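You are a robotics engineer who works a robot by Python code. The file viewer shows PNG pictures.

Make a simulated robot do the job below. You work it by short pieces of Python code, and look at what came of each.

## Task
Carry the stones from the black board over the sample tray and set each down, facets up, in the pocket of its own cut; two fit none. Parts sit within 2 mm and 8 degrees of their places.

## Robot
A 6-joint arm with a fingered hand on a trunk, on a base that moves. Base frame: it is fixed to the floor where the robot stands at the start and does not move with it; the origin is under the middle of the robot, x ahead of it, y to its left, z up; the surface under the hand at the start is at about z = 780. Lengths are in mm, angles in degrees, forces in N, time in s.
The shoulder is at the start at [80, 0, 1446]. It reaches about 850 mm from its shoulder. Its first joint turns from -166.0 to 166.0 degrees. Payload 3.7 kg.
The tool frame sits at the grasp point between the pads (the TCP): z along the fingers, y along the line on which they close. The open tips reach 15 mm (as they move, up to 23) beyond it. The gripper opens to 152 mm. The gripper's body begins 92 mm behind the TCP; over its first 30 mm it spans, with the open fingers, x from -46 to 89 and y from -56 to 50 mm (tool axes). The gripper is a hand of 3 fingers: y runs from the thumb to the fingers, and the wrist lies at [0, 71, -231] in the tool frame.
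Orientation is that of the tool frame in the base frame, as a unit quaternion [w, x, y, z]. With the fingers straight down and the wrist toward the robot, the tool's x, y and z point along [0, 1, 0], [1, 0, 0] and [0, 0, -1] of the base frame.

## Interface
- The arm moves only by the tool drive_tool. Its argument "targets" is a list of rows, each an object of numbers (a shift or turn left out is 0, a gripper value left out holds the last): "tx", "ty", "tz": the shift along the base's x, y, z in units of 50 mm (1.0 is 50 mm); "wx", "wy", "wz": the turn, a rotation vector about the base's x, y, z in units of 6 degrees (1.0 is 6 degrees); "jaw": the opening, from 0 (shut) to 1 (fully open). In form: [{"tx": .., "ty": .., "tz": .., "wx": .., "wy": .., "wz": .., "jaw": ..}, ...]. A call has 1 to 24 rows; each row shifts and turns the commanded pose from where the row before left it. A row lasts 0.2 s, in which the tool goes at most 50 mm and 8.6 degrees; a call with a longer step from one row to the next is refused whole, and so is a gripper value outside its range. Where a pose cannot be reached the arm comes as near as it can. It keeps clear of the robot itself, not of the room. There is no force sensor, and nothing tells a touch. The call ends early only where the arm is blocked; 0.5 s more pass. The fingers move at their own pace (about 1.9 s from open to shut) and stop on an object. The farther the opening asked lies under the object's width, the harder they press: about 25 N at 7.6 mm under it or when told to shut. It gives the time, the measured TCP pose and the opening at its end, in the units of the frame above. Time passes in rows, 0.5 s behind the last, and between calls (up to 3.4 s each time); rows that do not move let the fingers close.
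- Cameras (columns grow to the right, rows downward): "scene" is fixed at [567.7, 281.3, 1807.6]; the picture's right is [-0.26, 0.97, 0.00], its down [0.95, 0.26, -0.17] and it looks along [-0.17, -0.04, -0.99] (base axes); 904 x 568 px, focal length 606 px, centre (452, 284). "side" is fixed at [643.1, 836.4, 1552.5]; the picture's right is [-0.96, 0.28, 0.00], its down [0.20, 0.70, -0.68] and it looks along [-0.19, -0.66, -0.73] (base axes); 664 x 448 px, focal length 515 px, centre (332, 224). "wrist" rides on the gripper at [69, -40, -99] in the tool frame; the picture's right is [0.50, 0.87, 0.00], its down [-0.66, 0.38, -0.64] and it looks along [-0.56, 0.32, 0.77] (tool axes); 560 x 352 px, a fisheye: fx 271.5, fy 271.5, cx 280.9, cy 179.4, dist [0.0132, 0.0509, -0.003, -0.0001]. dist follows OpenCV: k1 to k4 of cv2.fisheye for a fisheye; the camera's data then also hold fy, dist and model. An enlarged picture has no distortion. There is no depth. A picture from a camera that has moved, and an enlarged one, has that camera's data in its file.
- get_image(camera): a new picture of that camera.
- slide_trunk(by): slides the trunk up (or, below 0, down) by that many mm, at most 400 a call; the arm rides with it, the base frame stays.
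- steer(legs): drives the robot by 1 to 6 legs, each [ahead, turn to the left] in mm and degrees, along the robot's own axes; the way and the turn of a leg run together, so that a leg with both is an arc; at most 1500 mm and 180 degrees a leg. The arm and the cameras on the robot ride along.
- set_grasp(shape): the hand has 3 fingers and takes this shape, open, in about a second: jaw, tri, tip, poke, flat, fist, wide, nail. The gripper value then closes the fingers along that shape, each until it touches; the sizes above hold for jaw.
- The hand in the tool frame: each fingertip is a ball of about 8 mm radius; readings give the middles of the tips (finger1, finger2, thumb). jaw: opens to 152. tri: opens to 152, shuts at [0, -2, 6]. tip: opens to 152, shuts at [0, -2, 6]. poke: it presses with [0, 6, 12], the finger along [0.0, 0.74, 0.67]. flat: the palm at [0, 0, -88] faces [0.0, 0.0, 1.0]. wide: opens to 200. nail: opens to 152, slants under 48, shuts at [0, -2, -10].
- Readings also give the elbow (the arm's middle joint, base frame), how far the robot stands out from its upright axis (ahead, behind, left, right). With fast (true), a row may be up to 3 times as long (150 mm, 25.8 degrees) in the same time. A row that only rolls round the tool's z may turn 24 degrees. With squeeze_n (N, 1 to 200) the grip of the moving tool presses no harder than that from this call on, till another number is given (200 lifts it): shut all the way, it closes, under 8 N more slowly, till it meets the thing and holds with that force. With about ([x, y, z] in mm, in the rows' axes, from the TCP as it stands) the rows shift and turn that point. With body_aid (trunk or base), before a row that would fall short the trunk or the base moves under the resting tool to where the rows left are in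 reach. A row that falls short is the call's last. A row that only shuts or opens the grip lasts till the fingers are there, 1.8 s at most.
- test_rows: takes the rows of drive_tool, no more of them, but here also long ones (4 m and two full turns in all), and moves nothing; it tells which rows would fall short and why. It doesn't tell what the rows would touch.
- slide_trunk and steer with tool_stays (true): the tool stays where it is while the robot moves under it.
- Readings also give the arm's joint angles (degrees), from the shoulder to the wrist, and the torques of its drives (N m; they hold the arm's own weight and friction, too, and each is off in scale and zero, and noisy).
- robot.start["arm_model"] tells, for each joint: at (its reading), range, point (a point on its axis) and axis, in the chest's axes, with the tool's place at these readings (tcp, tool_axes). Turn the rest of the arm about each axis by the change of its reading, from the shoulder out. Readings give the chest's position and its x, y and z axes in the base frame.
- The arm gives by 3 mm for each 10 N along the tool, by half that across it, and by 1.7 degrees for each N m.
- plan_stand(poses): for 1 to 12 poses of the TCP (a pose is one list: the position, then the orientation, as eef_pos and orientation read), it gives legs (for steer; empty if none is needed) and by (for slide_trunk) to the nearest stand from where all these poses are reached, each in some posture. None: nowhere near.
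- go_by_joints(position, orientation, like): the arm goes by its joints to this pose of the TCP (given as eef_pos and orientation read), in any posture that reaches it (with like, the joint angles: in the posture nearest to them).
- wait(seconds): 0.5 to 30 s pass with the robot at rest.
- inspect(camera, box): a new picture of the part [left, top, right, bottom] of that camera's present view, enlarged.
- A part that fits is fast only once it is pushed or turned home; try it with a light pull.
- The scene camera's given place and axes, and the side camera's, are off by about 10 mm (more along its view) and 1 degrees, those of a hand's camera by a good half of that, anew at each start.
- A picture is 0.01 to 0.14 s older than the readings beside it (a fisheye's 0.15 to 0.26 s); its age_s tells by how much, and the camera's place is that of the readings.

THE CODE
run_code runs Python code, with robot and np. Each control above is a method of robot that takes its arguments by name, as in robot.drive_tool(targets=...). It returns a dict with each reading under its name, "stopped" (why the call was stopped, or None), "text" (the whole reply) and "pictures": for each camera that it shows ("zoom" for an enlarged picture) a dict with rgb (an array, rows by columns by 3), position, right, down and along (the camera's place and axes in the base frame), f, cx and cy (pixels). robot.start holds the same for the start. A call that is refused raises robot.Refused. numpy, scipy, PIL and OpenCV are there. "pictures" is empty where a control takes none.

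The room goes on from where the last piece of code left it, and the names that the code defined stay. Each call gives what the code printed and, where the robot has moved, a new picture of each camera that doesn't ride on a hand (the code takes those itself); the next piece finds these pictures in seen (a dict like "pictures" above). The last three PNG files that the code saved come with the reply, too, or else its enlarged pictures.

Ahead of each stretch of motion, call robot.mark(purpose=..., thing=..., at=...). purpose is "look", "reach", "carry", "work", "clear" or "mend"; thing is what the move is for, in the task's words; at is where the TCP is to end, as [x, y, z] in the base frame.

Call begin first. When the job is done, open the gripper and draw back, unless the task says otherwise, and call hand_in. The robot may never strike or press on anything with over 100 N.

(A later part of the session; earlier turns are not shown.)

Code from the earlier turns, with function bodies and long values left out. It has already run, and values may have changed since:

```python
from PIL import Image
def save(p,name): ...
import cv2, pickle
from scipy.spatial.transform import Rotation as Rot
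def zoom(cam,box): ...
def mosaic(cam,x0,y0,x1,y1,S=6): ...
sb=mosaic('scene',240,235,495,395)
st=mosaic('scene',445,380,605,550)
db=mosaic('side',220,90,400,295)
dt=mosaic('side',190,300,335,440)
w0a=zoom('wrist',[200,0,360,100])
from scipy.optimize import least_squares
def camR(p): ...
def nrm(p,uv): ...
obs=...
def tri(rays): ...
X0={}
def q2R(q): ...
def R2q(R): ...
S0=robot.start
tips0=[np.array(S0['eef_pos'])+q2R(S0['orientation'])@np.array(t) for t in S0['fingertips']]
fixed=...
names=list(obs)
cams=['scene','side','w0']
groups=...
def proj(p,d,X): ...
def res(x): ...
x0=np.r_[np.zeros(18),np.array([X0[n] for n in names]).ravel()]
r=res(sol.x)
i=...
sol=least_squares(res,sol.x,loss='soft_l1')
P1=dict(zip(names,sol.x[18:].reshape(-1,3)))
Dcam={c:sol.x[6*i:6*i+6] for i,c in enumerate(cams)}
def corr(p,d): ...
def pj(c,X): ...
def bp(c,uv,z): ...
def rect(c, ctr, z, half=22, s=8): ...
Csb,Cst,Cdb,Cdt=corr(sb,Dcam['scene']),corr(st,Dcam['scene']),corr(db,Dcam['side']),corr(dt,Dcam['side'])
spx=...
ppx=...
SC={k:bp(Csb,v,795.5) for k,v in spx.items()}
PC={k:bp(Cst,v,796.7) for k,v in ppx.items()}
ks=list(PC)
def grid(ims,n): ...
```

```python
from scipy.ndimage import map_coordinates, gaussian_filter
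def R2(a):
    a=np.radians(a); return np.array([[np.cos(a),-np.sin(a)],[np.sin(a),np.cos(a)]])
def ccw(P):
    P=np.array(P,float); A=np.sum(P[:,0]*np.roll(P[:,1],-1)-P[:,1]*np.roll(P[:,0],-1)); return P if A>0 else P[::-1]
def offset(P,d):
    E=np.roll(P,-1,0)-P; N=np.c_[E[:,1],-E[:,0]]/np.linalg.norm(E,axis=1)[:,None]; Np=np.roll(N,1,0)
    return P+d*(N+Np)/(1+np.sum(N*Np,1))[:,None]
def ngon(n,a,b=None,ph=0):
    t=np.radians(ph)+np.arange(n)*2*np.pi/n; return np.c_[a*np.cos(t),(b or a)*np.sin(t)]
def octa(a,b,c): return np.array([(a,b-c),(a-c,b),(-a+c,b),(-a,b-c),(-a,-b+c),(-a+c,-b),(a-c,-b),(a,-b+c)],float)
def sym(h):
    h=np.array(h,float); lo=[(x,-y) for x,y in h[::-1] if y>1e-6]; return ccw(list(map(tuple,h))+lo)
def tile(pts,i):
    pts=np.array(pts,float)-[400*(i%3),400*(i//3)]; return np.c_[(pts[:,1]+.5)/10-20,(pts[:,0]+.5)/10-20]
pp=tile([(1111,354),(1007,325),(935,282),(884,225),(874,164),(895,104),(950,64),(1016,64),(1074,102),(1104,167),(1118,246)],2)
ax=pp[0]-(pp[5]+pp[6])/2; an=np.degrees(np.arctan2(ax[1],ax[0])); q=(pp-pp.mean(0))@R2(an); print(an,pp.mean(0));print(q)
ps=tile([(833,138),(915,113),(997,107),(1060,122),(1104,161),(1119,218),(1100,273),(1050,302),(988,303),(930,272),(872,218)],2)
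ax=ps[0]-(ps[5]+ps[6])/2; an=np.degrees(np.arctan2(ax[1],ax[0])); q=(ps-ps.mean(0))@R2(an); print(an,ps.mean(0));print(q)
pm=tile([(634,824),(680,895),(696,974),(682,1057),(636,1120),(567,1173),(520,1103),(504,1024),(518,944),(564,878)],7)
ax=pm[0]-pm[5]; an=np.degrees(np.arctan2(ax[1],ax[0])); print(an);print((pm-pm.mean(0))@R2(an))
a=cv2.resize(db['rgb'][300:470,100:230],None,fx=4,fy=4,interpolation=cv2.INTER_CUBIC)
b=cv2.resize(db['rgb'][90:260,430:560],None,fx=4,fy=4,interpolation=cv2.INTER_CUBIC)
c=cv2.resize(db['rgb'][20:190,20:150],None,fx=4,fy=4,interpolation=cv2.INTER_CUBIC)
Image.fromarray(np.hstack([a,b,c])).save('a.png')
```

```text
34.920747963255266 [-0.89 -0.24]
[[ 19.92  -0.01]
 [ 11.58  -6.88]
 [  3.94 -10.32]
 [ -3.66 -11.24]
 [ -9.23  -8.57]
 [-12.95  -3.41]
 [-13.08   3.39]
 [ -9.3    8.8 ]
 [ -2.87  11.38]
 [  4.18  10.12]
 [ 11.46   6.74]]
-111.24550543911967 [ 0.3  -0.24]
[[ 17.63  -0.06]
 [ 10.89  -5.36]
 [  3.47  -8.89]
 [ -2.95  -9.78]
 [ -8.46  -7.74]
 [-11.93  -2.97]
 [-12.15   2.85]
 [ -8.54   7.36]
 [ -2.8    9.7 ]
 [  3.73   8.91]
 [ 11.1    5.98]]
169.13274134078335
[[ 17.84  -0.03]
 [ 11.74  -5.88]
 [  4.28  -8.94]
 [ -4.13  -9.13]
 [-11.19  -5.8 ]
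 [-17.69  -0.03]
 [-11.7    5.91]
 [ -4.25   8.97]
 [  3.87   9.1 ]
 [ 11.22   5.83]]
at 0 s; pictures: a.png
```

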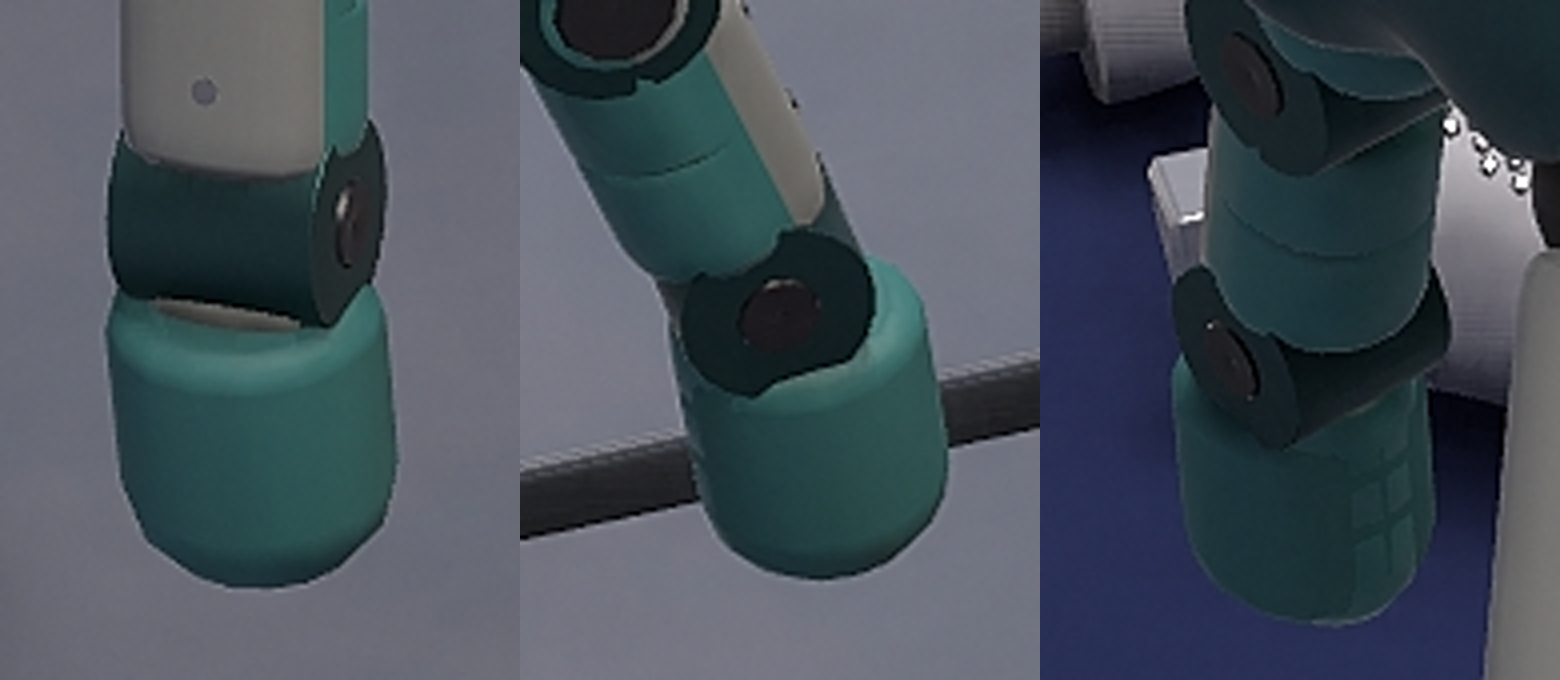

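```python
def shape(k,v):
    if k=='oval': return ngon(16,v[0],v[1])
    if k=='round': return ngon(16,v[0])
    if k=='hexagon': return ngon(6,v[0])
    if k=='triangle': return ngon(3,v[0])
    if k in('baguette','emerald'): return octa(*v)
    if k=='square': return octa(v[0],v[0],v[1])
    if k=='marquise': return sym([(v[0],0),(v[1],v[2]),(v[3],v[4]),(-v[3],v[4]),(-v[1],v[2]),(-v[0],0)])
    if k=='pear':
        P=sym([(v[0],0),(v[1],v[2]),(v[3],v[4]),(v[5],v[6]),(v[7],v[8]),(v[9],v[10])]); return P-P.mean(0)
v0=dict(oval=[15,11],round=[12.3],hexagon=[14],triangle=[17.8],baguette=[15.3,7,1.2],emerald=[14,10,4.5],square=[11.4,1.6],marquise=[16.7,11,5.2,4,8.2],pear=[18.7,11.2,6.1,3.8,9.4,-3.1,10.4,-8.8,8,-12.3,3.1])
def ang(p,q): # from tile px p to q
    return np.degrees(np.arctan2(q[0]-p[0],q[1]-p[1]))
ppose0=dict(oval=ang((300,80),(100,323)),baguette=ang((474,99),(756,150)),pear=34.9,emerald=ang((269,474),(332,654)),round=5,hexagon=ang((854,574),(1150,628)),triangle=ang((197,999),(162,1189)),marquise=ang((634,824),(567,1173)),square=ang((1040,860),(1148,1015)))
spose0=dict(oval=ang((78,113),(320,293)),baguette=ang((512,68),(757,213)),pear=-111.2,emerald=ang((197,471),(67,596)),round=ang((600,600),(562,710)),hexagon=ang((1020,470),(980,735)),triangle=ang((198,1002),(30,994)),marquise=ang((540,853),(660,1140)),square=ang((1070,882),(1112,1078)))
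def place(P,pose): return P@R2(pose[2]).T+pose[:2]
def samples(P,step=0.7,margin=0.4):
    out=[]
    for i in range(len(P)):
        L=np.linalg.norm(P[(i+1)%len(P)]-P[i]); n=max(1,int((L-2*margin)/step))
        for t in (margin+(np.arange(n)+.5)/n*(L-2*margin))/L: out.append((i,t))
    o=np.array(out); return o[:,0].astype(int),o[:,1]
def ptsn(P,I,T):
    Q=np.roll(P,-1,0);E=(Q-P)[I];return P[I]+E*T[:,None],np.c_[E[:,1],-E[:,0]]/np.linalg.norm(E,axis=1)[:,None]
def profiles(c,pts,N,z,rng,ds=0.05,ch=None):
    s=np.arange(-rng,rng+1e-6,ds); X=pts[:,None,:]+N[:,None,:]*s[None,:,None]
    uv=pj(c,np.concatenate([X,np.full(X.shape[:2]+(1,),z)],-1))
    g=c['rgb'].astype(float).mean(2) if ch is None else ch
    return s,map_coordinates(g,[uv[...,1],uv[...,0]],order=1,mode='nearest')
from scipy.ndimage import gaussian_filter1d
def pocket_edges(c,P,z,rng):
    I,T=samples(P);pts,N=ptsn(P,I,T);s,G=profiles(c,pts,N,z,rng)
    d=gaussian_filter1d(np.log(G+20),2.5,axis=1,order=1);j=d.argmax(1)
    return I,T,pts+N*s[j][:,None],d.max(1)
PV={};PP={}
for k in ks:
    x=np.r_[PC[k][:2]+([-0.9,-0.2] if k=='pear' else [0,0]),ppose0[k],v0[k]]
    for rng in(2.0,1.2,0.8,0.6):
        I,T,Q,wt=pocket_edges(Cst,place(shape(k,x[3:]),x[:3]),795.9,rng)
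        def f(x):
            pts,N=ptsn(place(shape(k,x[3:]),x[:3]),I,T);return np.r_[np.sum((Q-pts)*N,1),0.03*(x[3:]-v0[k])]
        so=least_squares(f,x,loss='soft_l1',f_scale=0.1);x=so.x
    PV[k]=x[3:];PP[k]=x[:3];print(k,x,np.std(so.fun).round(3))
def draw(im,P,ctr,half,s,col):
    uv=np.c_[(P[:,1]-ctr[1]+half)*s-.5,(P[:,0]-ctr[0]+half)*s-.5]
    im=np.ascontiguousarray(im);cv2.polylines(im,[np.round(uv*16).astype(np.int32)],True,col,1,cv2.LINE_AA,4);return im
Image.fromarray(grid([draw(rect(Cst,PC[k],795.9,20,10),place(shape(k,PV[k]),PP[k]),PC[k],20,10,(255,0,0)) for k in ks],3)).save('b.png')
SM={k:offset(shape(k,PV[k]),-0.7) for k in ks}
# stone: bright rim just inside outline, darker outside
def rim_score(c,M,pose,z,g):
    P=place(M,pose);I,T=samples(M);pts,N=ptsn(P,I,T)
    def at(o):
        uv=pj(c,np.c_[pts+N*o,np.full(len(pts),z)]);return map_coordinates(g,[uv[:,1],uv[:,0]],order=1,mode='nearest')
    return np.mean(at(-0.35)-0.5*at(0.45)-0.5*at(-1.2))
from scipy.optimize import minimize
SP={}
g=gaussian_filter(np.sqrt(sb['rgb'].min(2).astype(float)),0.7)
for k in ks:
    best=None
    c0=SC[k][:2]+([0.3,-0.24] if k=='pear' else [0,0])
    cand=[(rim_score(Csb,SM[k],np.r_[c0+[dx,dy],spose0[k]+da],794.8,g),dx,dy,da) for dx in np.arange(-1.2,1.3,.3) for dy in np.arange(-1.2,1.3,.3) for da in(-3,-1.5,0,1.5,3)]
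    s_,dx,dy,da=max(cand)
    so=minimize(lambda x:-rim_score(Csb,SM[k],x,794.8,g),np.r_[c0+[dx,dy],spose0[k]+da],method='Nelder-Mead',options=dict(initial_simplex=np.r_[c0+[dx,dy],spose0[k]+da]+np.vstack([np.zeros(3),np.diag([.2,.2,1])])))
    SP[k]=so.x;print(k,so.x,so.fun)
Image.fromarray(grid([draw(rect(Csb,SC[k],794.8,20,10),place(SM[k],SP[k]),SC[k],20,10,(0,255,255)) for k in ks],3)).save('a.png')
```

```text
oval [569.58 379.06 -40.68  15.28  10.84] 0.052
baguette [579.66 433.23  79.47  15.27   6.89   1.23] 0.044
pear [589.35 487.07  34.38  18.55  11.09   5.94   3.61   9.54  -3.02  10.31  -8.65   7.88 -12.08   2.94] 0.038
emerald [623.74 368.96  19.48  13.72   9.83   4.67] 0.073
round [633.81 423.12  11.45  12.28] 0.126
hexagon [643.92 477.29  79.51  13.95] 0.049
triangle [677.91 358.81 -10.6   17.6 ] 0.151
marquise [688.1  413.07 -10.42  16.46  11.2    4.9    4.09   8.  ] 0.095
square [698.12 467.2   34.4   10.83   1.78] 0.115
oval [517.77  85.12  53.  ] -5.099471953629651
baguette [415.4  187.13  59.96] -4.391910432202442
pear [ 525.27   34.66 -110.6 ] -3.033131751107601
emerald [520.27 151.6  -46.52] -4.205977074583844
round [399.16 115.93 -16.39] -4.3140573820908035
hexagon [463.02  41.62  -9.51] -4.186364808634106
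triangle [445.84 241.8  -92.71] -3.4033031421884514
marquise [403.71 248.34  22.31] -4.507735757522089
square [416.41  48.13   9.69] -4.6541159218745785
at 0 s; pictures: b.png, a.png
```

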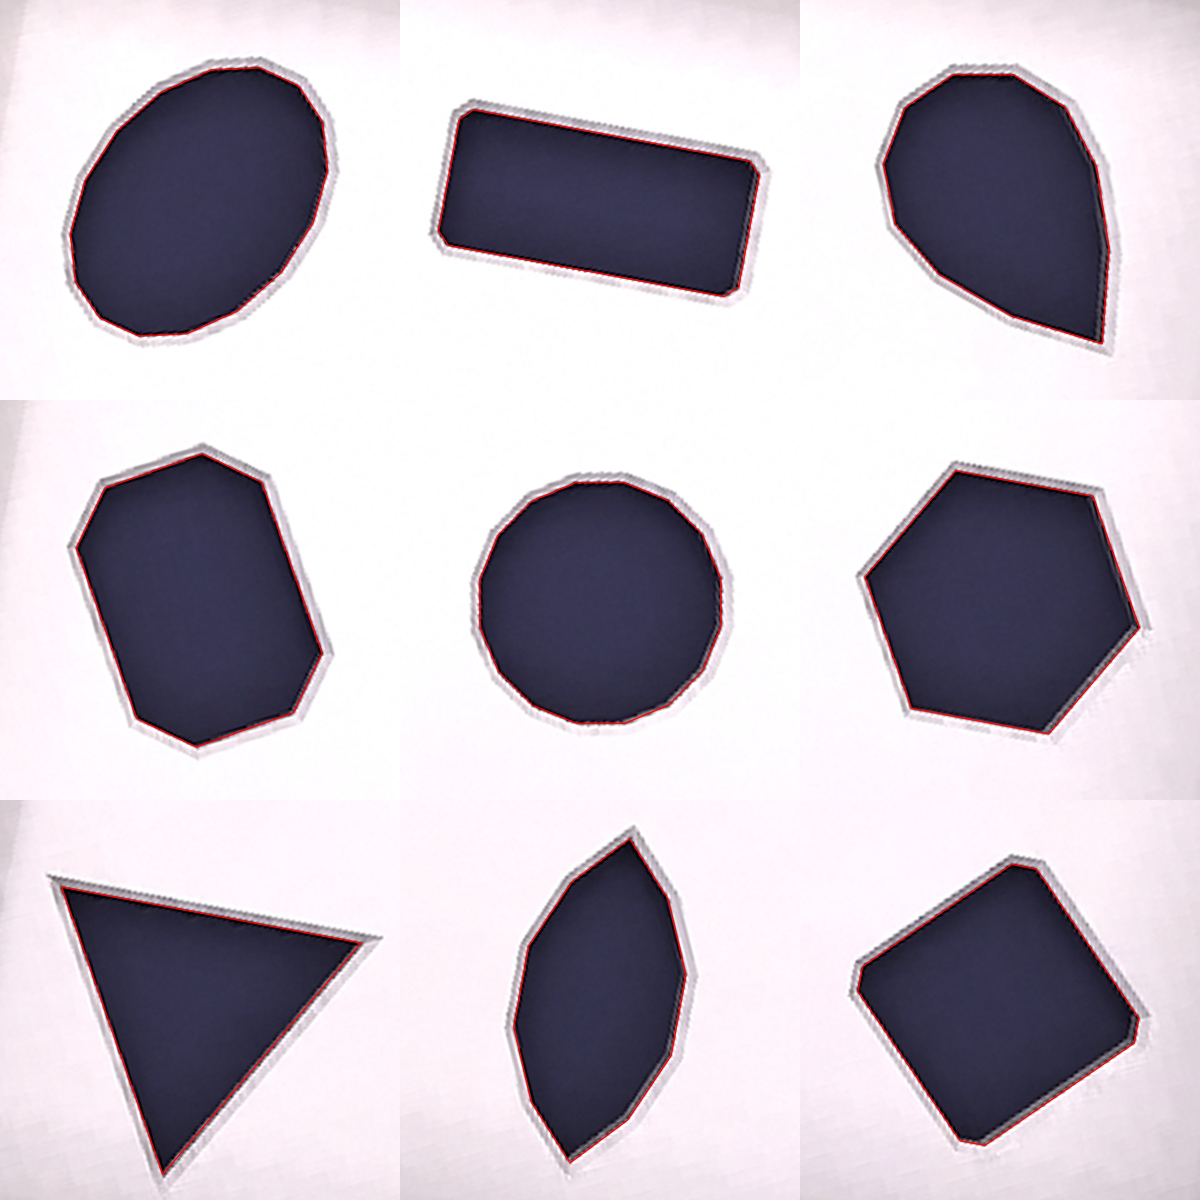

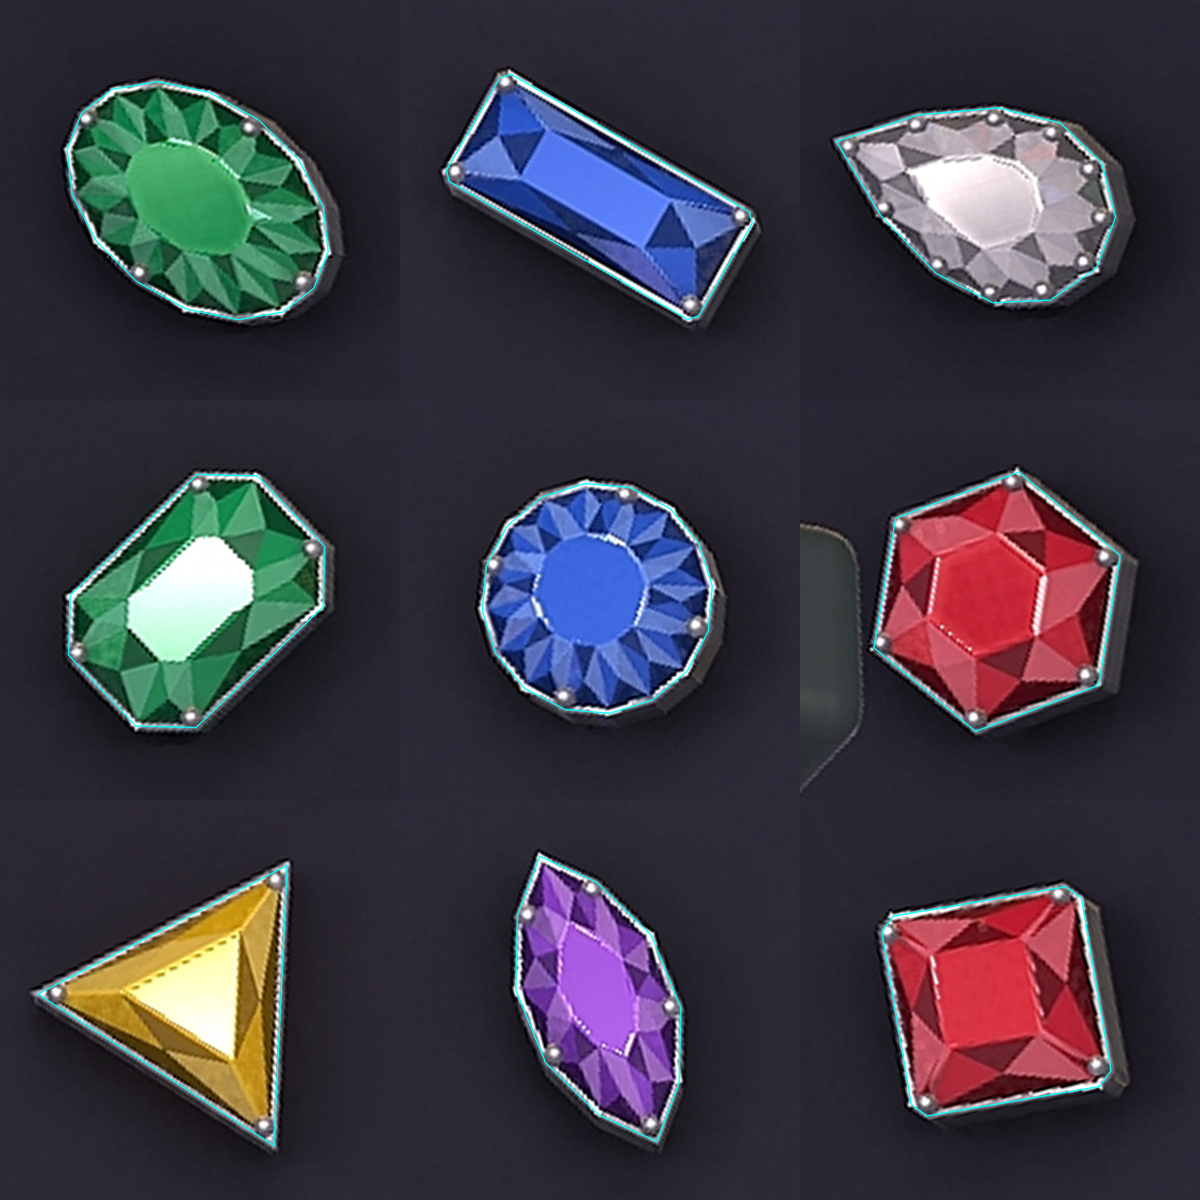

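```python
SM={k:offset(shape(k,PV[k]),-0.5) for k in ks}
TA=-10.55;TC=PP['round'][:2]
# rim profile
for a in(0,90,180,270):
    n=R2(TA+a)@[1,0];t=R2(TA+a)@[0,1]
    pts=np.array([TC+n*85+t*u for u in np.arange(-40,41,4)]);s,G=profiles(Cst,pts,np.tile(n,(len(pts),1)),807.8,8,0.5)
    print(a,G.mean(0).round(0).astype(int))
def pdist(P,q):
    Q=np.roll(P,-1,0);E=Q-P;t=np.clip(np.sum((q-P)*E,1)/np.sum(E*E,1),0,1);C=P+E*t[:,None];d=np.linalg.norm(q-C,axis=1);i=d.argmin()
    inside=np.all(E[:,0]*(q-P)[:,1]-E[:,1]*(q-P)[:,0]>0)
    return (-d[i] if inside else d[i]),C[i]
def dirs(phi): return np.array([R2(phi+120*i)@[1,0] for i in range(3)])
def grasp(k,phi,rb=8.5):
    D=dirs(phi);M=SM[k]
    so=least_squares(lambda x:[pdist(M,x[:2]+x[2]*d)[0]-rb for d in D],[0,0,20.])
    c,r=so.x[:2],so.x[2];B=c+r*D;C=np.array([pdist(M,b)[1] for b in B]);N=(B-C)/rb
    def mu(p):
        V=C-p;V=V/np.linalg.norm(V,axis=1)[:,None];return np.degrees(np.arccos(np.clip(np.sum(V*N,1),-1,1))).max()
    fr=minimize(mu,c,method='Nelder-Mead').fun
    dev=np.degrees(np.arccos(np.clip(np.sum(N*D,1),-1,1))).max()
    return dict(c=c,r=r,B=B,fr=fr,dev=dev)
GT={}
for k in ks:
    print(k)
    for phi in range(0,120,5):
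        g=grasp(k,phi);GT[k,phi]=g
        Bt=(place(g['B'],PP[k])-TC)@R2(TA); room=81-np.abs(Bt).max()
        Bs=place(g['c']+(g['r']+5)*dirs(phi),SP[k]); nb=min(min(np.linalg.norm(Bs-SC[o][:2],axis=1))-15 for o in SC if o!=k)
        if room>8.5: print('  phi',phi,'c',g['c'],'r %.1f fr %.0f dev %.0f rimroom %.1f nb %.1f'%(g['r'],g['fr'],g['dev'],room,nb))
```

```text
49 237 142 135 125 110  85  88  91  93]
oval
  phi 0 c [ 2.69 -0.  ] r 20.6 fr 0 dev 17 rimroom 10.4 nb 14.3
  phi 5 c [2.55 0.5 ] r 20.5 fr 9 dev 17 rimroom 11.6 nb 15.8
  phi 10 c [2.28 0.9 ] r 20.4 fr 1 dev 15 rimroom 12.5 nb 17.3
  phi 15 c [2.   1.29] r 20.4 fr 6 dev 20 rimroom 11.6 nb 18.8
  phi 20 c [1.4  1.63] r 20.5 fr 5 dev 23 rimroom 10.9 nb 20.2
  phi 25 c [0.58 1.73] r 20.5 fr 2 dev 18 rimroom 10.3 nb 21.4
  phi 30 c [-0.    1.68] r 20.5 fr 0 dev 13 rimroom 9.6 nb 22.9
  phi 35 c [-0.58  1.73] r 20.5 fr 2 dev 18 rimroom 9.1 nb 24.5
  phi 40 c [-1.4   1.63] r 20.5 fr 5 dev 23 rimroom 8.7 nb 25.9
  phi 115 c [ 2.55 -0.5 ] r 20.5 fr 9 dev 17 rimroom 9.3 nb 13.0
baguette
  phi 0 c [ 6.08 -0.  ] r 17.2 fr 0 dev 30 rimroom 11.0 nb 13.7
  phi 5 c [6.08 0.75] r 17.3 fr 12 dev 35 rimroom 11.0 nb 12.5
  phi 10 c [6.08 1.52] r 17.5 fr 22 dev 40 rimroom 11.0 nb 11.5
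  phi 15 c [5.95 2.3 ] r 17.8 fr 32 dev 45 rimroom 11.0 nb 10.6
  phi 20 c [5.11 3.13] r 18.3 fr 40 dev 50 rimroom 11.0 nb 10.1
  phi 25 c [3.02 4.01] r 19.0 fr 47 dev 55 rimroom 11.0 nb 10.1
  phi 30 c [-0.    4.59] r 19.5 fr 26 dev 39 rimroom 11.6 nb 10.5
  phi 35 c [-3.02  4.01] r 19.0 fr 47 dev 55 rimroom 11.0 nb 10.9
  phi 40 c [-5.11  3.13] r 18.3 fr 40 dev 50 rimroom 11.0 nb 11.0
  phi 45 c [-5.95  2.3 ] r 17.8 fr 32 dev 45 rimroom 11.0 nb 10.7
  phi 50 c [-6.08  1.52] r 17.5 fr 22 dev 40 rimroom 11.0 nb 10.1
  phi 55 c [-6.08  0.75] r 17.3 fr 12 dev 35 rimroom 11.0 nb 9.6
  phi 60 c [-6.08 -0.  ] r 17.2 fr 0 dev 30 rimroom 11.0 nb 9.3
  phi 65 c [-6.08 -0.75] r 17.3 fr 12 dev 35 rimroom 11.0 nb 9.1
  phi 70 c [-6.08 -1.52] r 17.5 fr 22 dev 40 rimroom 11.0 nb 9.1
  phi 75 c [-5.95 -2.3 ] r 17.8 fr 32 dev 45 rimroom 11.0 nb 9.2
  phi 80 c [-5.11 -3.13] r 18.3 fr 40 dev 50 rimroom 11.0 nb 9.5
  phi 85 c [-3.02 -4.01] r 19.0 fr 47 dev 55 rimroom 11.0 nb 10.3
  phi 90 c [-0.   -4.59] r 19.5 fr 26 dev 39 rimroom 11.0 nb 12.5
  phi 95 c [ 3.02 -4.01] r 19.0 fr 47 dev 55 rimroom 11.0 nb 16.4
  phi 100 c [ 5.11 -3.13] r 18.3 fr 40 dev 50 rimroom 11.0 nb 19.5
  phi 105 c [ 5.95 -2.3 ] r 17.8 fr 32 dev 45 rimroom 11.0 nb 17.5
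  phi 110 c [ 6.08 -1.52] r 17.5 fr 22 dev 40 rimroom 11.0 nb 16.1
  phi 115 c [ 6.08 -0.75] r 17.3 fr 12 dev 35 rimroom 11.0 nb 14.8
pear
  phi 55 c [-1.35  0.15] r 18.8 fr 7 dev 9 rimroom 8.6 nb 18.5
  phi 60 c [-1.34 -0.  ] r 18.8 fr 0 dev 4 rimroom 9.1 nb 16.8
  phi 65 c [-1.35 -0.15] r 18.8 fr 7 dev 9 rimroom 9.6 nb 15.0
  phi 70 c [-1.4  -0.42] r 19.0 fr 6 dev 14 rimroom 10.4 nb 13.4
  phi 75 c [-1.22 -0.8 ] r 19.0 fr 5 dev 19 rimroom 11.2 nb 12.1
  phi 80 c [-0.64 -1.12] r 19.1 fr 6 dev 24 rimroom 11.9 nb 11.5
  phi 85 c [ 0.08 -1.34] r 19.2 fr 7 dev 19 rimroom 12.4 nb 11.5
  phi 90 c [ 0.6  -1.44] r 19.4 fr 14 dev 21 rimroom 13.2 nb 11.8
  phi 95 c [ 1.15 -1.53] r 19.7 fr 20 dev 26 rimroom 12.4 nb 12.3
  phi 100 c [ 2.03 -1.53] r 20.0 fr 19 dev 31 rimroom 11.7 nb 13.6
  phi 105 c [ 3.5  -1.35] r 20.3 fr 25 dev 36 rimroom 11.5 nb 16.0
  phi 110 c [ 4.7  -0.99] r 20.5 fr 14 dev 25 rimroom 11.0 nb 18.4
  phi 115 c [ 5.24 -0.5 ] r 20.7 fr 11 dev 21 rimroom 9.6 nb 20.4
emerald
  phi 15 c [1.44 2.09] r 20.6 fr 1 dev 15 rimroom 8.5 nb 40.5
  phi 20 c [1.15 2.4 ] r 20.5 fr 8 dev 12 rimroom 9.3 nb 40.4
  phi 25 c [0.65 2.47] r 20.4 fr 9 dev 20 rimroom 9.9 nb 38.8
  phi 30 c [0.   2.47] r 20.3 fr 0 dev 15 rimroom 10.5 nb 37.4
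  phi 35 c [-0.65  2.47] r 20.4 fr 9 dev 20 rimroom 11.0 nb 36.1
  phi 40 c [-1.15  2.4 ] r 20.5 fr 8 dev 12 rimroom 11.7 nb 34.6
  phi 45 c [-1.44  2.09] r 20.6 fr 1 dev 15 rimroom 12.4 nb 33.0
  phi 50 c [-1.44  1.52] r 20.6 fr 3 dev 20 rimroom 13.3 nb 31.3
  phi 55 c [-1.23  0.81] r 20.6 fr 0 dev 25 rimroom 14.2 nb 29.5
  phi 60 c [-1.14 -0.  ] r 20.6 fr 0 dev 28 rimroom 15.0 nb 27.9
  phi 65 c [-1.23 -0.81] r 20.6 fr 0 dev 25 rimroom 12.8 nb 26.7
  phi 70 c [-1.44 -1.52] r 20.6 fr 3 dev 20 rimroom 10.6 nb 25.5
  phi 75 c [-1.44 -2.09] r 20.6 fr 1 dev 15 rimroom 8.8 nb 24.5
round
  phi 0 c [0.12 0.  ] r 20.2 fr 0 dev 4 rimroom 61.1 nb 36.9
  phi 5 c [ 0.03 -0.11] r 20.2 fr 1 dev 6 rimroom 60.8 nb 38.5
  phi 10 c [-0.1  -0.06] r 20.2 fr 1 dev 6 rimroom 60.8 nb 40.2
  phi 15 c [-0.08  0.08] r 20.2 fr 0 dev 4 rimroom 61.0 nb 40.1
  phi 20 c [0.06 0.1 ] r 20.2 fr 1 dev 6 rimroom 61.4 nb 38.1
  phi 25 c [ 0.11 -0.03] r 20.2 fr 1 dev 6 rimroom 61.5 nb 36.2
  phi 30 c [ 0.   -0.12] r 20.2 fr 0 dev 4 rimroom 61.1 nb 34.5
  phi 35 c [-0.11 -0.03] r 20.2 fr 1 dev 6 rimroom 60.8 nb 33.2
  phi 40 c [-0.06  0.1 ] r 20.2 fr 1 dev 6 rimroom 60.8 nb 32.0
  phi 45 c [0.08 0.08] r 20.2 fr 0 dev 4 rimroom 61.0 nb 30.9
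  phi 50 c [ 0.1  -0.06] r 20.2 fr 1 dev 6 rimroom 61.4 nb 30.0
  phi 55 c [-0.03 -0.11] r 20.2 fr 1 dev 6 rimroom 61.5 nb 29.5
  phi 60 c [-0.12 -0.  ] r 20.2 fr 0 dev 4 rimroom 61.1 nb 29.5
  phi 65 c [-0.03  0.11] r 20.2 fr 1 dev 6 rimroom 60.8 nb 29.6
  phi 70 c [0.1  0.06] r 20.2 fr 1 dev 6 rimroom 60.8 nb 30.0
  phi 75 c [ 0.08 -0.08] r 20.2 fr 0 dev 4 rimroom 61.0 nb 30.5
  phi 80 c [-0.06 -0.1 ] r 20.2 fr 1 dev 6 rimroom 61.4 nb 31.5
  phi 85 c [-0.11  0.03] r 20.2 fr 1 dev 6 rimroom 61.5 nb 32.9
  phi 90 c [0.   0.12] r 20.2 fr 0 dev 4 rimroom 61.1 nb 33.0
  phi 95 c [0.11 0.03] r 20.2 fr 1 dev 6 rimroom 60.8 nb 33.0
  phi 100 c [ 0.06 -0.1 ] r 20.2 fr 1 dev 6 rimroom 60.8 nb 33.4
  phi 105 c [-0.08 -0.08] r 20.2 fr 0 dev 4 rimroom 61.0 nb 33.9
  phi 110 c [-0.1   0.06] r 20.2 fr 1 dev 6 rimroom 61.4 nb 34.6
  phi 115 c [0.03 0.11] r 20.2 fr 1 dev 6 rimroom 61.5 nb 35.5
hexagon
  phi 30 c [0. 0.] r 20.1 fr 0 dev 0 rimroom 8.5 nb 13.9
  phi 35 c [ 0. -0.] r 20.2 fr 9 dev 5 rimroom 9.4 nb 12.0
  phi 40 c [-0.  0.] r 20.4 fr 17 dev 10 rimroom 10.3 nb 10.3
  phi 45 c [0. 0.] r 20.8 fr 25 dev 15 rimroom 11.2 nb 8.6
  phi 50 c [ 0. -0.] r 21.4 fr 26 dev 16 rimroom 12.2 nb 7.0
  phi 55 c [-0. -0.] r 21.7 fr 13 dev 8 rimroom 13.4 nb 5.8
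  phi 60 c [-0. -0.] r 21.9 fr 0 dev 0 rimroom 14.9 nb 5.4
  phi 65 c [ 0. -0.] r 21.7 fr 13 dev 8 rimroom 13.4 nb 5.6
  phi 70 c [0. 0.] r 21.4 fr 26 dev 16 rimroom 12.2 nb 6.6
  phi 75 c [-0. -0.] r 20.8 fr 25 dev 15 rimroom 11.2 nb 8.0
  phi 80 c [-0. -0.] r 20.4 fr 17 dev 10 rimroom 10.3 nb 9.6
  phi 85 c [0. 0.] r 20.2 fr 9 dev 5 rimroom 9.4 nb 11.3
triangle
  phi 45 c [0. 0.] r 17.4 fr 28 dev 15 rimroom 9.0 nb 8.2
  phi 50 c [-0.  0.] r 17.1 fr 20 dev 10 rimroom 9.8 nb 9.8
  phi 55 c [-0.  0.] r 16.9 fr 10 dev 5 rimroom 10.6 nb 11.5
  phi 60 c [-0.  0.] r 16.8 fr 0 dev 0 rimroom 11.3 nb 13.1
  phi 65 c [0. 0.] r 16.9 fr 10 dev 5 rimroom 12.0 nb 14.9
  phi 70 c [-0.  0.] r 17.1 fr 20 dev 10 rimroom 12.8 nb 16.7
  phi 75 c [-0.  0.] r 17.4 fr 28 dev 15 rimroom 13.5 nb 18.5
  phi 80 c [-0.  0.] r 17.9 fr 36 dev 20 rimroom 12.2 nb 20.4
  phi 85 c [-0.  0.] r 18.5 fr 43 dev 25 rimroom 10.7 nb 21.4
  phi 90 c [-0.  0.] r 19.4 fr 49 dev 30 rimroom 9.1 nb 19.3
marquise
  phi 30 c [-0.    2.28] r 18.3 fr 7 dev 25 rimroom 10.0 nb 21.4
  phi 35 c [-1.2   2.11] r 18.2 fr 15 dev 31 rimroom 12.1 nb 20.6
  phi 40 c [-2.48  1.87] r 18.1 fr 14 dev 27 rimroom 14.4 nb 19.8
  phi 45 c [-3.76  1.62] r 18.2 fr 22 dev 32 rimroom 16.7 nb 19.1
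  phi 50 c [-4.79  1.31] r 18.4 fr 11 dev 22 rimroom 18.8 nb 18.2
  phi 55 c [-5.46  0.77] r 18.5 fr 0 dev 27 rimroom 20.7 nb 16.9
  phi 60 c [-5.75  0.  ] r 18.5 fr 0 dev 30 rimroom 22.3 nb 15.4
  phi 65 c [-5.46 -0.77] r 18.5 fr 0 dev 27 rimroom 20.6 nb 13.4
  phi 70 c [-4.79 -1.31] r 18.4 fr 11 dev 22 rimroom 18.7 nb 11.2
  phi 75 c [-3.76 -1.62] r 18.2 fr 22 dev 32 rimroom 16.6 nb 9.0
  phi 80 c [-2.48 -1.87] r 18.1 fr 14 dev 27 rimroom 14.3 nb 6.7
  phi 85 c [-1.2  -2.11] r 18.2 fr 15 dev 31 rimroom 12.1 nb 4.7
  phi 90 c [-0.   -2.28] r 18.3 fr 7 dev 25 rimroom 9.9 nb 3.1
square
  phi 0 c [-2. -0.] r 20.8 fr 0 dev 5 rimroom 12.5 nb 10.1
  phi 5 c [-1.88  0.21] r 20.8 fr 5 dev 13 rimroom 11.2 nb 11.6
  phi 10 c [-1.51  0.58] r 20.7 fr 8 dev 20 rimroom 9.6 nb 13.3
  phi 110 c [-1.51 -0.58] r 20.7 fr 8 dev 20 rimroom 9.6 nb 7.8
  phi 115 c [-1.88 -0.21] r 20.8 fr 5 dev 13 rimroom 11.1 nb 8.9
at 0 s; pictures: none, as the robot has not moved
```

```python
for a in(0,90,180,270):
    n=R2(TA+a)@[1,0];t=R2(TA+a)@[0,1]
    pts=np.array([TC+n*85+t*u for u in np.arange(-40,41,4)]);s,G=profiles(Cst,pts,np.tile(n,(len(pts),1)),807.8,7,0.5)
    print(a,G.mean(0).round(0).astype(int))
AM=S0['arm_model'];JI=[0,1,3,4,5,6]
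at=np.array(AM['at']);rng_=np.array(AM['range']);AP=np.array(AM['point']);AX=np.array(AM['axis'])
def fk(q7):
    R=np.eye(3);t=np.zeros(3);pts={}
    for j in JI:
        pts[j]=R@AP[j]+t
        Rj=Rot.from_rotvec(AX[j]/np.linalg.norm(AX[j])*np.radians(q7[j]-at[j])).as_matrix()
        t=R@(AP[j]-Rj@AP[j])+t;R=R@Rj
    return R@np.array(AM['tcp'])+t,R@np.array(AM['tool_axes']).T,pts
R0=np.array([[0,1,0],[1,0,0],[0,0,-1.]])
def Rz(a): return Rot.from_euler('z',a,degrees=True).as_matrix()
def ik(pos,R,chest,head,q0):
    H=Rz(head);p=H.T@(np.array(pos)-chest);Rt=H.T@R
    def f(x):
        q=np.zeros(7);q[JI]=x;pp,RR,_=fk(q);return np.r_[(pp-p)/100,Rot.from_matrix(RR@Rt.T).as_rotvec()]
    lo,hi=rng_[JI,0],rng_[JI,1]
    so=least_squares(f,np.clip(np.array(q0)[JI],lo+.01,hi-.01),bounds=(lo,hi),x_scale=50,max_nfev=40)
    q=np.zeros(7);q[JI]=so.x;return q,np.linalg.norm(so.fun)
poses=[]
for k in ks:
    poses.append(list(SP[k][:2])+[800]+R2q(R0))
for k in('triangle','square','pear'): poses.append(list(PP[k][:2])+[810]+R2q(Rz(20)@R0))
print(robot.plan_stand(poses=[[float(x) for x in p] for p in poses])['text'])
a=zoom('side',[330,60,664,400]);save(a,'a.png')
b=zoom('scene',[180,60,560,300]);save(b,'b.png')
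```

```text
0 [209 207 202 198 192 189 188 167 183 196 234 251 248 249 248 248 248 248 248 248 247 249 212  98  44  47  51  61  67]
90 [198 189 180 172 148 130 147 162 173 185 233 250 252 253 253 253 253 253 253 253 253 253 230  87  92  92  93  94 100]
180 [214 212 208 200 189 167 128 111  96 150 199 237 255 255 255 255 255 255 255 255 255 255 254 160 122 123 124 124 127]
270 [215 212 210 206 196 183 177 170 166 162 235 250 254 254 254 254 254 254 254 254 254 249 237 142 135 125 110  85  88]
legs: None
by: None
at 0 s; pictures: scene, side, a.png, b.png
```

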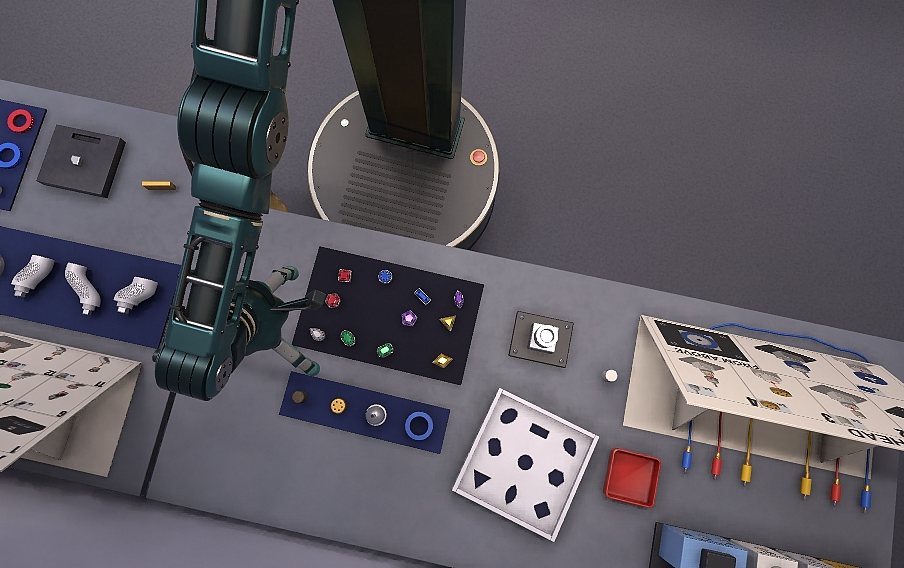

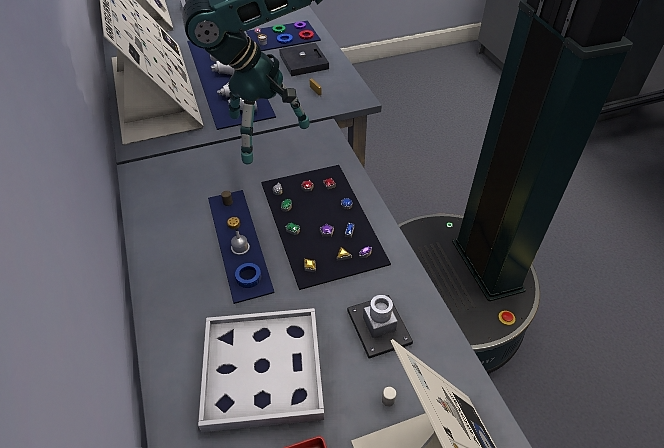

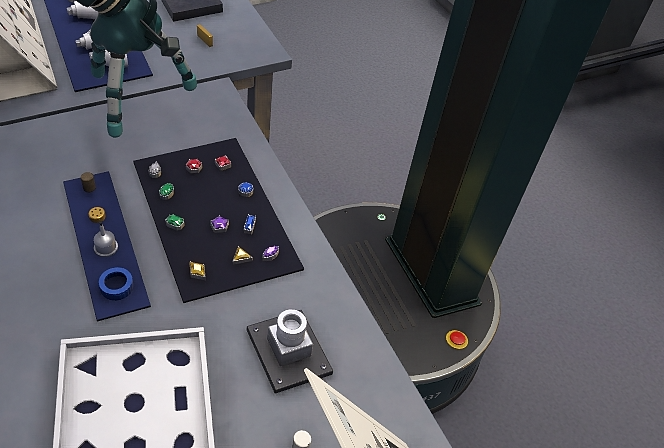

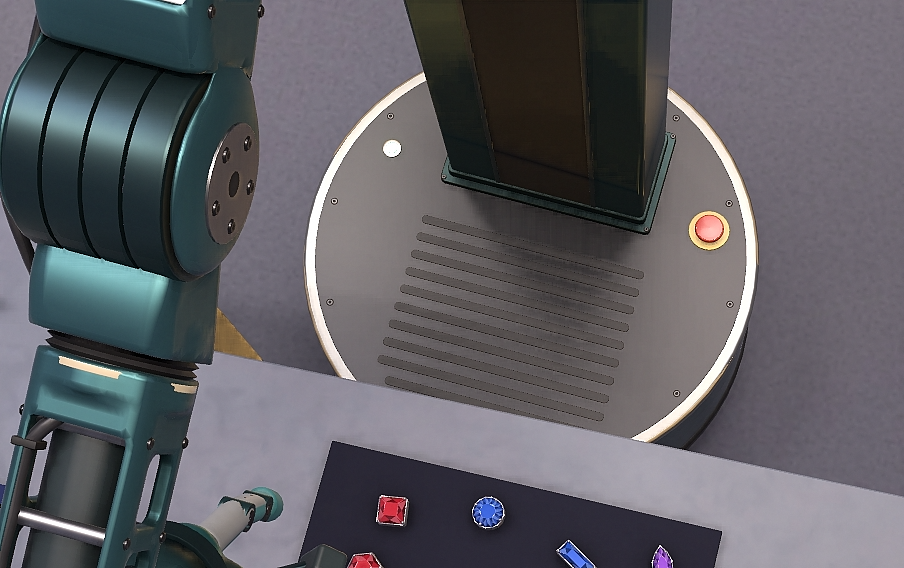

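```python
SH=np.array([79.9,0,0.1]);L1=np.hypot(364.8-79.9,191.3);L2=np.hypot(244,100.9)
a1_0=np.degrees(np.arctan2(-191.3,284.9));a2_0=np.degrees(np.arctan2(-100.9,244));af_0=np.degrees(np.arctan2(-.2559,.9667))
WT=np.array([0,70.7,-230.5]);A6=np.array([0,-0.6427,0.7661]);A5=np.array([-1.,0,0])
def wrap(a): return (a+180)%360-180
def ika(pos,R,sh,head,flip=False):
    H=Rz(head);w=H.T@(np.array(pos)+R@WT-sh);R=H.T@R
    az=np.degrees(np.arctan2(w[1],w[0]));rho=np.hypot(w[0],w[1]);d=np.hypot(rho,w[2])
    if d>=L1+L2-1: return None
    el=np.degrees(np.arctan2(w[2],rho))
    b1=np.degrees(np.arccos((L1**2+d*d-L2**2)/(2*L1*d)));b2=np.degrees(np.arccos((L2**2+d*d-L1**2)/(2*L2*d)))
    a1=el-b1;a2=el+b2
    q=np.zeros(7);q[0]=-az;q[1]=at[1]+a1-a1_0;q[3]=at[3]+(a2-a1)-(a2_0-a1_0)
    af=np.radians(af_0+a2-a2_0);F=Rz(az)@np.array([np.cos(af),0,np.sin(af)]);Y=Rz(az)@np.array([0,-1.,0]);U=np.cross(Y,F)
    a6=R@A6;t=np.degrees(np.arccos(np.clip(F@a6,-1,1)))
    s=1 if flip else -1
    ax5=s*np.cross(F,a6);ax5/=np.linalg.norm(ax5)+1e-9
    q[5]=s*t;q[4]=np.degrees(np.arctan2(np.cross(Y,ax5)@F,Y@ax5))
    q[6]=np.degrees(np.arctan2(np.cross(ax5,R@A5)@a6,ax5@(R@A5)))
    return q
def margin(q): return -99 if q is None else min(np.min(q[JI]-rng_[JI,0]),np.min(rng_[JI,1]-q[JI]))
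print(ika(S0['eef_pos'],R0,np.array([79.4,0,1445]),0))
q=ika([450,100,900],Rz(70)@R0,np.array([79.9,0,1300]),0);print(q,fk(q)[0]+[0,0,1300],fk(q)[1]-Rz(70)@R0)
def show(sh,head):
    print('shoulder',sh,head)
    for nm,p in [('s_'+k,np.r_[SP[k][:2],802]) for k in ks]+[('p_'+k,np.r_[PP[k][:2],812]) for k in ks]:
        s=''
        for psi in range(-180,180,10):
            m=min(margin(ika(p+[0,0,dz],Rz(psi)@R0,np.array(sh),head)) for dz in(0,50))
            s+='#' if m>4 else '.'
        print('%-11s'%nm,s[:18],s[18:])
for sh in([180,300,1150],[180,300,1300],[180,300,1400]): show(sh,30)
```

```text
[   0.11   49.97    0.     25.94   -0.08 -115.9    -0.12]
[ -22.89   27.9     0.     95.76  -49.99 -142.06  -82.73] [450.03  99.97 900.09] [[-0. -0.  0.]
 [-0.  0.  0.]
 [-0.  0.  0.]]
shoulder [180, 300, 1150] 30
s_oval      .................. ..................
s_baguette  .................. ..................
s_pear      .................. ..................
s_emerald   .................. ..................
s_round     .................. ..................
s_hexagon   .................. ..................
s_triangle  .................. ..................
s_marquise  .................. ..................
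s_square    .................. ..................
p_oval      .................. ..................
p_baguette  .................. ..................
p_pear      .................. ..................
p_emerald   ...#.............. ..................
p_round     ....##............ ................##
p_hexagon   #...####.......... ...............###
p_triangle  ...####........... ..............####
p_marquise  ...#####.......... .............#####
p_square    #...######........ .............#####
shoulder [180, 300, 1300] 30
s_oval      #####............. .......#######..##
s_baguette  ####.............. ..........#####..#
s_pear      #####............. ......########..##
s_emerald   ######............ .........######..#
s_round     ###............... ........#####...##
s_hexagon   ####.............. .......######..###
s_triangle  ######............ ...........#####..
s_marquise  #####............. ...........#####..
s_square    ###............... .......######..###
p_oval      ...######......... ............######
p_baguette  #...######........ ............######
p_pear      ##..########...... ............######
p_emerald   ...#######........ ...........#######
p_round     #..########....... ...........#######
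p_hexagon   #...########...... ...........#######
p_triangle  ..#########....... .........#########
p_marquise  #..##########..... .........#########
p_square    #..########....... ...........#######
shoulder [180, 300, 1400] 30
s_oval      ########.......... ....##########..##
s_baguette  #######........... .......########..#
s_pear      #########......... ..############..##
s_emerald   #########......... ......#########..#
s_round     ######............ .....#########.###
s_hexagon   #######........... ....#########..###
s_triangle  #########......... ........########..
s_marquise  ########.......... ........########..
s_square    ######............ ....#########..###
p_oval      #..#########...... .........#########
p_baguette  #..##########..... .........#########
p_pear      ##..###########... .........#########
p_emerald   ..############.... .......###########
p_round     #..#########...... ..........########
p_hexagon   ##.########....... .............#####
p_triangle  ..#######......... ............######
p_marquise  #..#####.......... ..............####
p_square    #..###............ .................#
at 0 s; pictures: none, as the robot has not moved
```

```python
PHI=dict(oval=[12],baguette=[0,60],pear=[65],emerald=[45],round=list(range(0,120,15)),hexagon=[35,85],triangle=[60],marquise=[60],square=[0])
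SYM=dict(oval=2,baguette=2,pear=1,emerald=2,round=16,hexagon=6,triangle=3,marquise=2,square=4)
def options(k,sh,head,branch):
    out=[]
    for phi in PHI[k]:
        for n in range(3):
            pl=wrap(PP[k][2]+phi+120*n-180)
            q2=[ika(np.r_[PP[k][:2],812+dz],Rz(pl)@R0,sh,head) for dz in(0,45)]
            m2=min(map(margin,q2))
            if m2<0 or np.sign(q2[0][6])!=branch: continue
            for s in range(SYM[k]):
                pk=wrap(SP[k][2]+phi+120*n-180+360/SYM[k]*s)
                q1=[ika(np.r_[SP[k][:2],802+dz],Rz(pk)@R0,sh,head) for dz in(0,55)]
                m1=min(map(margin,q1))
                if m1<0 or np.sign(q1[0][6])!=branch: continue
                sing=min(abs(q[5]) for q in q1+q2)
                out.append((min(m1,m2,sing-10),phi,n,s,pk,pl,q1[0],q2[0]))
    return sorted(out,key=lambda o:-o[0])
resu=[]
PHI['round']=[0,30,60,90];SYM['round']=4
for br in(1,-1):
  for sx in(120,160,200):
    for sy in range(150,451,50):
        for sz in(1300,1340,1380,1420,1445):
            sh=np.array([sx,sy,sz]);ms=[]
            for k in ks:
                o=options(k,sh,30,br);ms.append(o[0][0] if o else -9)
            resu.append((min(ms),br,sx,sy,sz,np.round(ms)))
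resu.sort(key=lambda r:-r[0])
for r in resu[:25]: print(r)
```

```text
(-9, 1, 120, 150, 1300, array([ 6., 11., -9., -9., 11., -9.,  3., -9., -9.]))
(-9, 1, 120, 150, 1340, array([ 8., 18., -9., -9., 11., -9., -9., -9., -9.]))
(-9, 1, 120, 150, 1380, array([10., 26., -9., -9., -9., -9., -9., -9., -9.]))
(-9, 1, 120, 150, 1420, array([-9, -9, -9, -9, -9, -9, -9, -9, -9]))
(-9, 1, 120, 150, 1445, array([-9, -9, -9, -9, -9, -9, -9, -9, -9]))
(-9, 1, 120, 200, 1300, array([13.,  6., -9., -9., 13., 13., -9., -9., -9.]))
(-9, 1, 120, 200, 1340, array([15., 13., -9., -9., 15., 16.,  4., -9., -9.]))
(-9, 1, 120, 200, 1380, array([18., 19., -9., -9., 18., -9., -9., -9., -9.]))
(-9, 1, 120, 200, 1420, array([21., -9., -9., -9., -9., -9., -9., -9., -9.]))
(-9, 1, 120, 200, 1445, array([-9, -9, -9, -9, -9, -9, -9, -9, -9]))
(-9, 1, 120, 250, 1300, array([12.,  1., -9.,  4., 18., 17., -9., -9., -9.]))
(-9, 1, 120, 250, 1340, array([18.,  7., -9.,  6., 20., 20., -9., -9., -9.]))
(-9, 1, 120, 250, 1380, array([24., 14., -9.,  7., 24., -9., -9., -9., -9.]))
(-9, 1, 120, 250, 1420, array([29., 20., -9., -9., -9., -9., -9., -9., -9.]))
(-9, 1, 120, 250, 1445, array([-9, -9, -9, -9, -9, -9, -9, -9, -9]))
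(-9, 1, 120, 300, 1300, array([ 8., -9., -9., 11., 15., 19., -9., -9., 16.]))
(-9, 1, 120, 300, 1340, array([13.,  3., -9., 13., 23., 25., -9., -9., -9.]))
(-9, 1, 120, 300, 1380, array([20.,  9., -9., 15., 29., 29., -9., -9., -9.]))
(-9, 1, 120, 300, 1420, array([27., 16., -9., 18., 28., -9., -9., -9., -9.]))
(-9, 1, 120, 300, 1445, array([22., 20., -9., -9., -9., -9., -9., -9., -9.]))
(-9, 1, 120, 350, 1300, array([ 4.,  2., -9., 17., 14., 20., -9., -9., 17.]))
(-9, 1, 120, 350, 1340, array([10.,  3., -9., 20., 21., 26., -9., -9., 24.]))
(-9, 1, 120, 350, 1380, array([16.,  6., -9., 23., 28., 33., -9., -9., -9.]))
(-9, 1, 120, 350, 1420, array([23., 12., -9., -9., 33., -9., -9., -9., -9.]))
(-9, 1, 120, 350, 1445, array([19., 16., -9., -9., -9., -9., -9., -9., -9.]))
at 0 s; pictures: none, as the robot has not moved
```

```python
def ikv(pos,psi,sh,head):
    # vectorised over stands sh (N,3); returns margin and J7 sign
    R=Rz(psi)@R0;w=np.array(pos)+R@WT-sh
    az=np.arctan2(w[:,1],w[:,0]);rho=np.hypot(w[:,0],w[:,1]);d=np.hypot(rho,w[:,2]);ok=d<L1+L2-1;d=np.minimum(d,L1+L2-1)
    el=np.degrees(np.arctan2(w[:,2],rho));b1=np.degrees(np.arccos((L1**2+d*d-L2**2)/(2*L1*d)));b2=np.degrees(np.arccos((L2**2+d*d-L1**2)/(2*L2*d)))
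    a1=el-b1;a2=el+b2;q1=at[1]+a1-a1_0;q3=at[3]+(a2-a1)-(a2_0-a1_0);af=np.radians(af_0+a2-a2_0)
    F=np.c_[np.cos(af)*np.cos(az),np.cos(af)*np.sin(az),np.sin(af)];Y=np.c_[np.sin(az),-np.cos(az),0*az]
    a6=R@A6;t=np.degrees(np.arccos(F@a6));ax5=-np.cross(F,a6);ax5/=np.linalg.norm(ax5,axis=1)[:,None]
    q4=np.degrees(np.arctan2(np.sum(np.cross(Y,ax5)*F,1),np.sum(Y*ax5,1)));b=R@A5;q6=np.degrees(np.arctan2(np.cross(ax5,b)@a6,ax5@b))
    m=np.min([q1+66,q3-8,147-q3,164-abs(q4),115-t,t-10,172-abs(q6)],0);m[~ok]=-50
    return m,np.sign(q6)
G_=np.array([(x,y,z) for x in range(100,301,20) for y in range(150,551,25) for z in range(1260,1481,20)],float)
PHI=dict(oval=[10,30],baguette=[0,60],pear=[60,70,80,85],emerald=[30,45,60],round=[0,30,60,90],hexagon=[33,87,60],triangle=[60],marquise=[30,40,60,80],square=[0])
best={}
for k in ks:
    B={1:np.full(len(G_),-50.),-1:np.full(len(G_),-50.),0:np.full(len(G_),-50.)}
    for phi in PHI[k]:
        for n in range(3):
            pl=PP[k][2]+phi+120*n-180
            m2,s2=ikv(np.r_[PP[k][:2],812],pl,G_,0);m2=np.minimum(m2,ikv(np.r_[PP[k][:2],850],pl,G_,0)[0])
            for s in range(SYM[k]):
                pk=SP[k][2]+phi+120*n-180+360/SYM[k]*s
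                m1,s1=ikv(np.r_[SP[k][:2],802],pk,G_,0);m1=np.minimum(m1,ikv(np.r_[SP[k][:2],850],pk,G_,0)[0])
                m=np.minimum(m1,m2);B[0]=np.maximum(B[0],m)
                for br in(1,-1): B[br]=np.maximum(B[br],np.where((s1==br)&(s2==br),m,-50))
    best[k]=B
print(ks)
for br in(1,-1,0):
    A=np.array([best[k][br] for k in ks]);sc=A.min(0)+0.05*np.clip(A,-10,20).mean(0)
    print(br)
    for i in np.argsort(-sc)[:8]: print(G_[i],A[:,i].round(0))
    print(' sx<=200')
    for i in [i for i in np.argsort(-sc) if G_[i,0]<=200][:4]: print(G_[i],A[:,i].round(0))
```

```text
['oval', 'baguette', 'pear', 'emerald', 'round', 'hexagon', 'triangle', 'marquise', 'square']
1
[ 260.  275. 1480.] [34. 16. 20. 40. 33. 24. 12. 13. 12.]
[ 260.  425. 1480.] [17. 23. 12. 35. 29. 23. 15. 11. 24.]
[ 240.  275. 1460.] [31. 15. 15. 38. 32. 24. 10. 13. 13.]
[ 280.  400. 1480.] [18. 15. 19. 35. 28. 26. 15. 10. 29.]
[ 280.  275. 1480.] [34. 14. 24. 39. 33. 22. 11. 12. 10.]
[ 240.  300. 1480.] [31. 16. 21. 39. 30. 26. 10. 19. 10.]
[ 260.  300. 1480.] [31. 13. 24. 38. 32. 28.  9. 18. 17.]
[ 260.  275. 1460.] [30. 13. 18. 37. 30. 22.  9. 11. 10.]
 sx<=200
[ 200.  275. 1420.] [25. 13.  7. 33. 26. 24.  5. 13. 14.]
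[ 200.  325. 1440.] [24. 10. 16. 32. 32. 33.  3. 15. 20.]
[ 200.  250. 1420.] [28. 16.  3. 33. 21. 21.  9. 11. 11.]
[ 180.  275. 1400.] [23. 11.  4. 31. 24. 24.  3. 13. 15.]
-1
[ 300.  300. 1420.] [31. 23. 10. 20. 18. 38. 18. 20. 13.]
[ 260.  325. 1400.] [20. 22.  9. 18. 22. 29.  7. 13. 16.]
[ 300.  275. 1420.] [32. 22.  7. 16. 24. 38. 20. 19. 14.]
[ 300.  300. 1400.] [29. 19.  7. 17. 17. 36. 16. 16.  9.]
[ 280.  300. 1400.] [27. 20.  6. 16. 23. 34. 18. 17. 12.]
[ 240.  325. 1380.] [17. 20.  6. 15. 24. 27.  9. 15. 16.]
[ 260.  325. 1380.] [19. 18.  6. 15. 20. 28.  6. 12. 11.]
[ 280.  325. 1420.] [23. 20. 13. 22. 18. 32.  4. 13. 16.]
 sx<=200
[ 200.  350. 1340.] [12. 18.  4. 11. 23. 19.  3. 12. 14.]
[ 200.  350. 1320.] [ 9. 15.  1.  8. 21. 18.  3.  9. 12.]
[ 160.  375. 1280.] [ 8. 15.  2.  6. 19. 12. -0. 10. 13.]
[ 180.  350. 1300.] [ 7. 14. -1.  5. 20. 16.  3.  9. 13.]
0
[ 300.  400. 1480.] [36. 30. 22. 41. 36. 36. 23. 41. 30.]
[ 300.  425. 1480.] [29. 27. 19. 38. 33. 33. 28. 43. 29.]
[ 300.  400. 1440.] [33. 24. 23. 37. 29. 39. 19. 31. 23.]
[ 300.  400. 1460.] [35. 27. 19. 40. 32. 41. 21. 36. 27.]
[ 300.  425. 1420.] [24. 19. 18. 34. 23. 39. 23. 29. 21.]
[ 300.  400. 1420.] [31. 20. 19. 33. 26. 37. 18. 27. 20.]
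[ 240.  300. 1460.] [29. 37. 19. 35. 38. 35. 25. 27. 17.]
[ 260.  300. 1480.] [33. 32. 24. 38. 33. 33. 26. 27. 17.]
 sx<=200
[ 200.  325. 1440.] [26. 35. 16. 32. 36. 33. 16. 19. 20.]
[ 200.  325. 1420.] [23. 33. 15. 29. 34. 31. 14. 26. 21.]
[ 180.  325. 1400.] [20. 31. 13. 27. 35. 30. 14. 21. 21.]
[ 180.  275. 1400.] [25. 29. 13. 31. 32. 30. 28. 14. 15.]
at 0 s; pictures: none, as the robot has not moved
```

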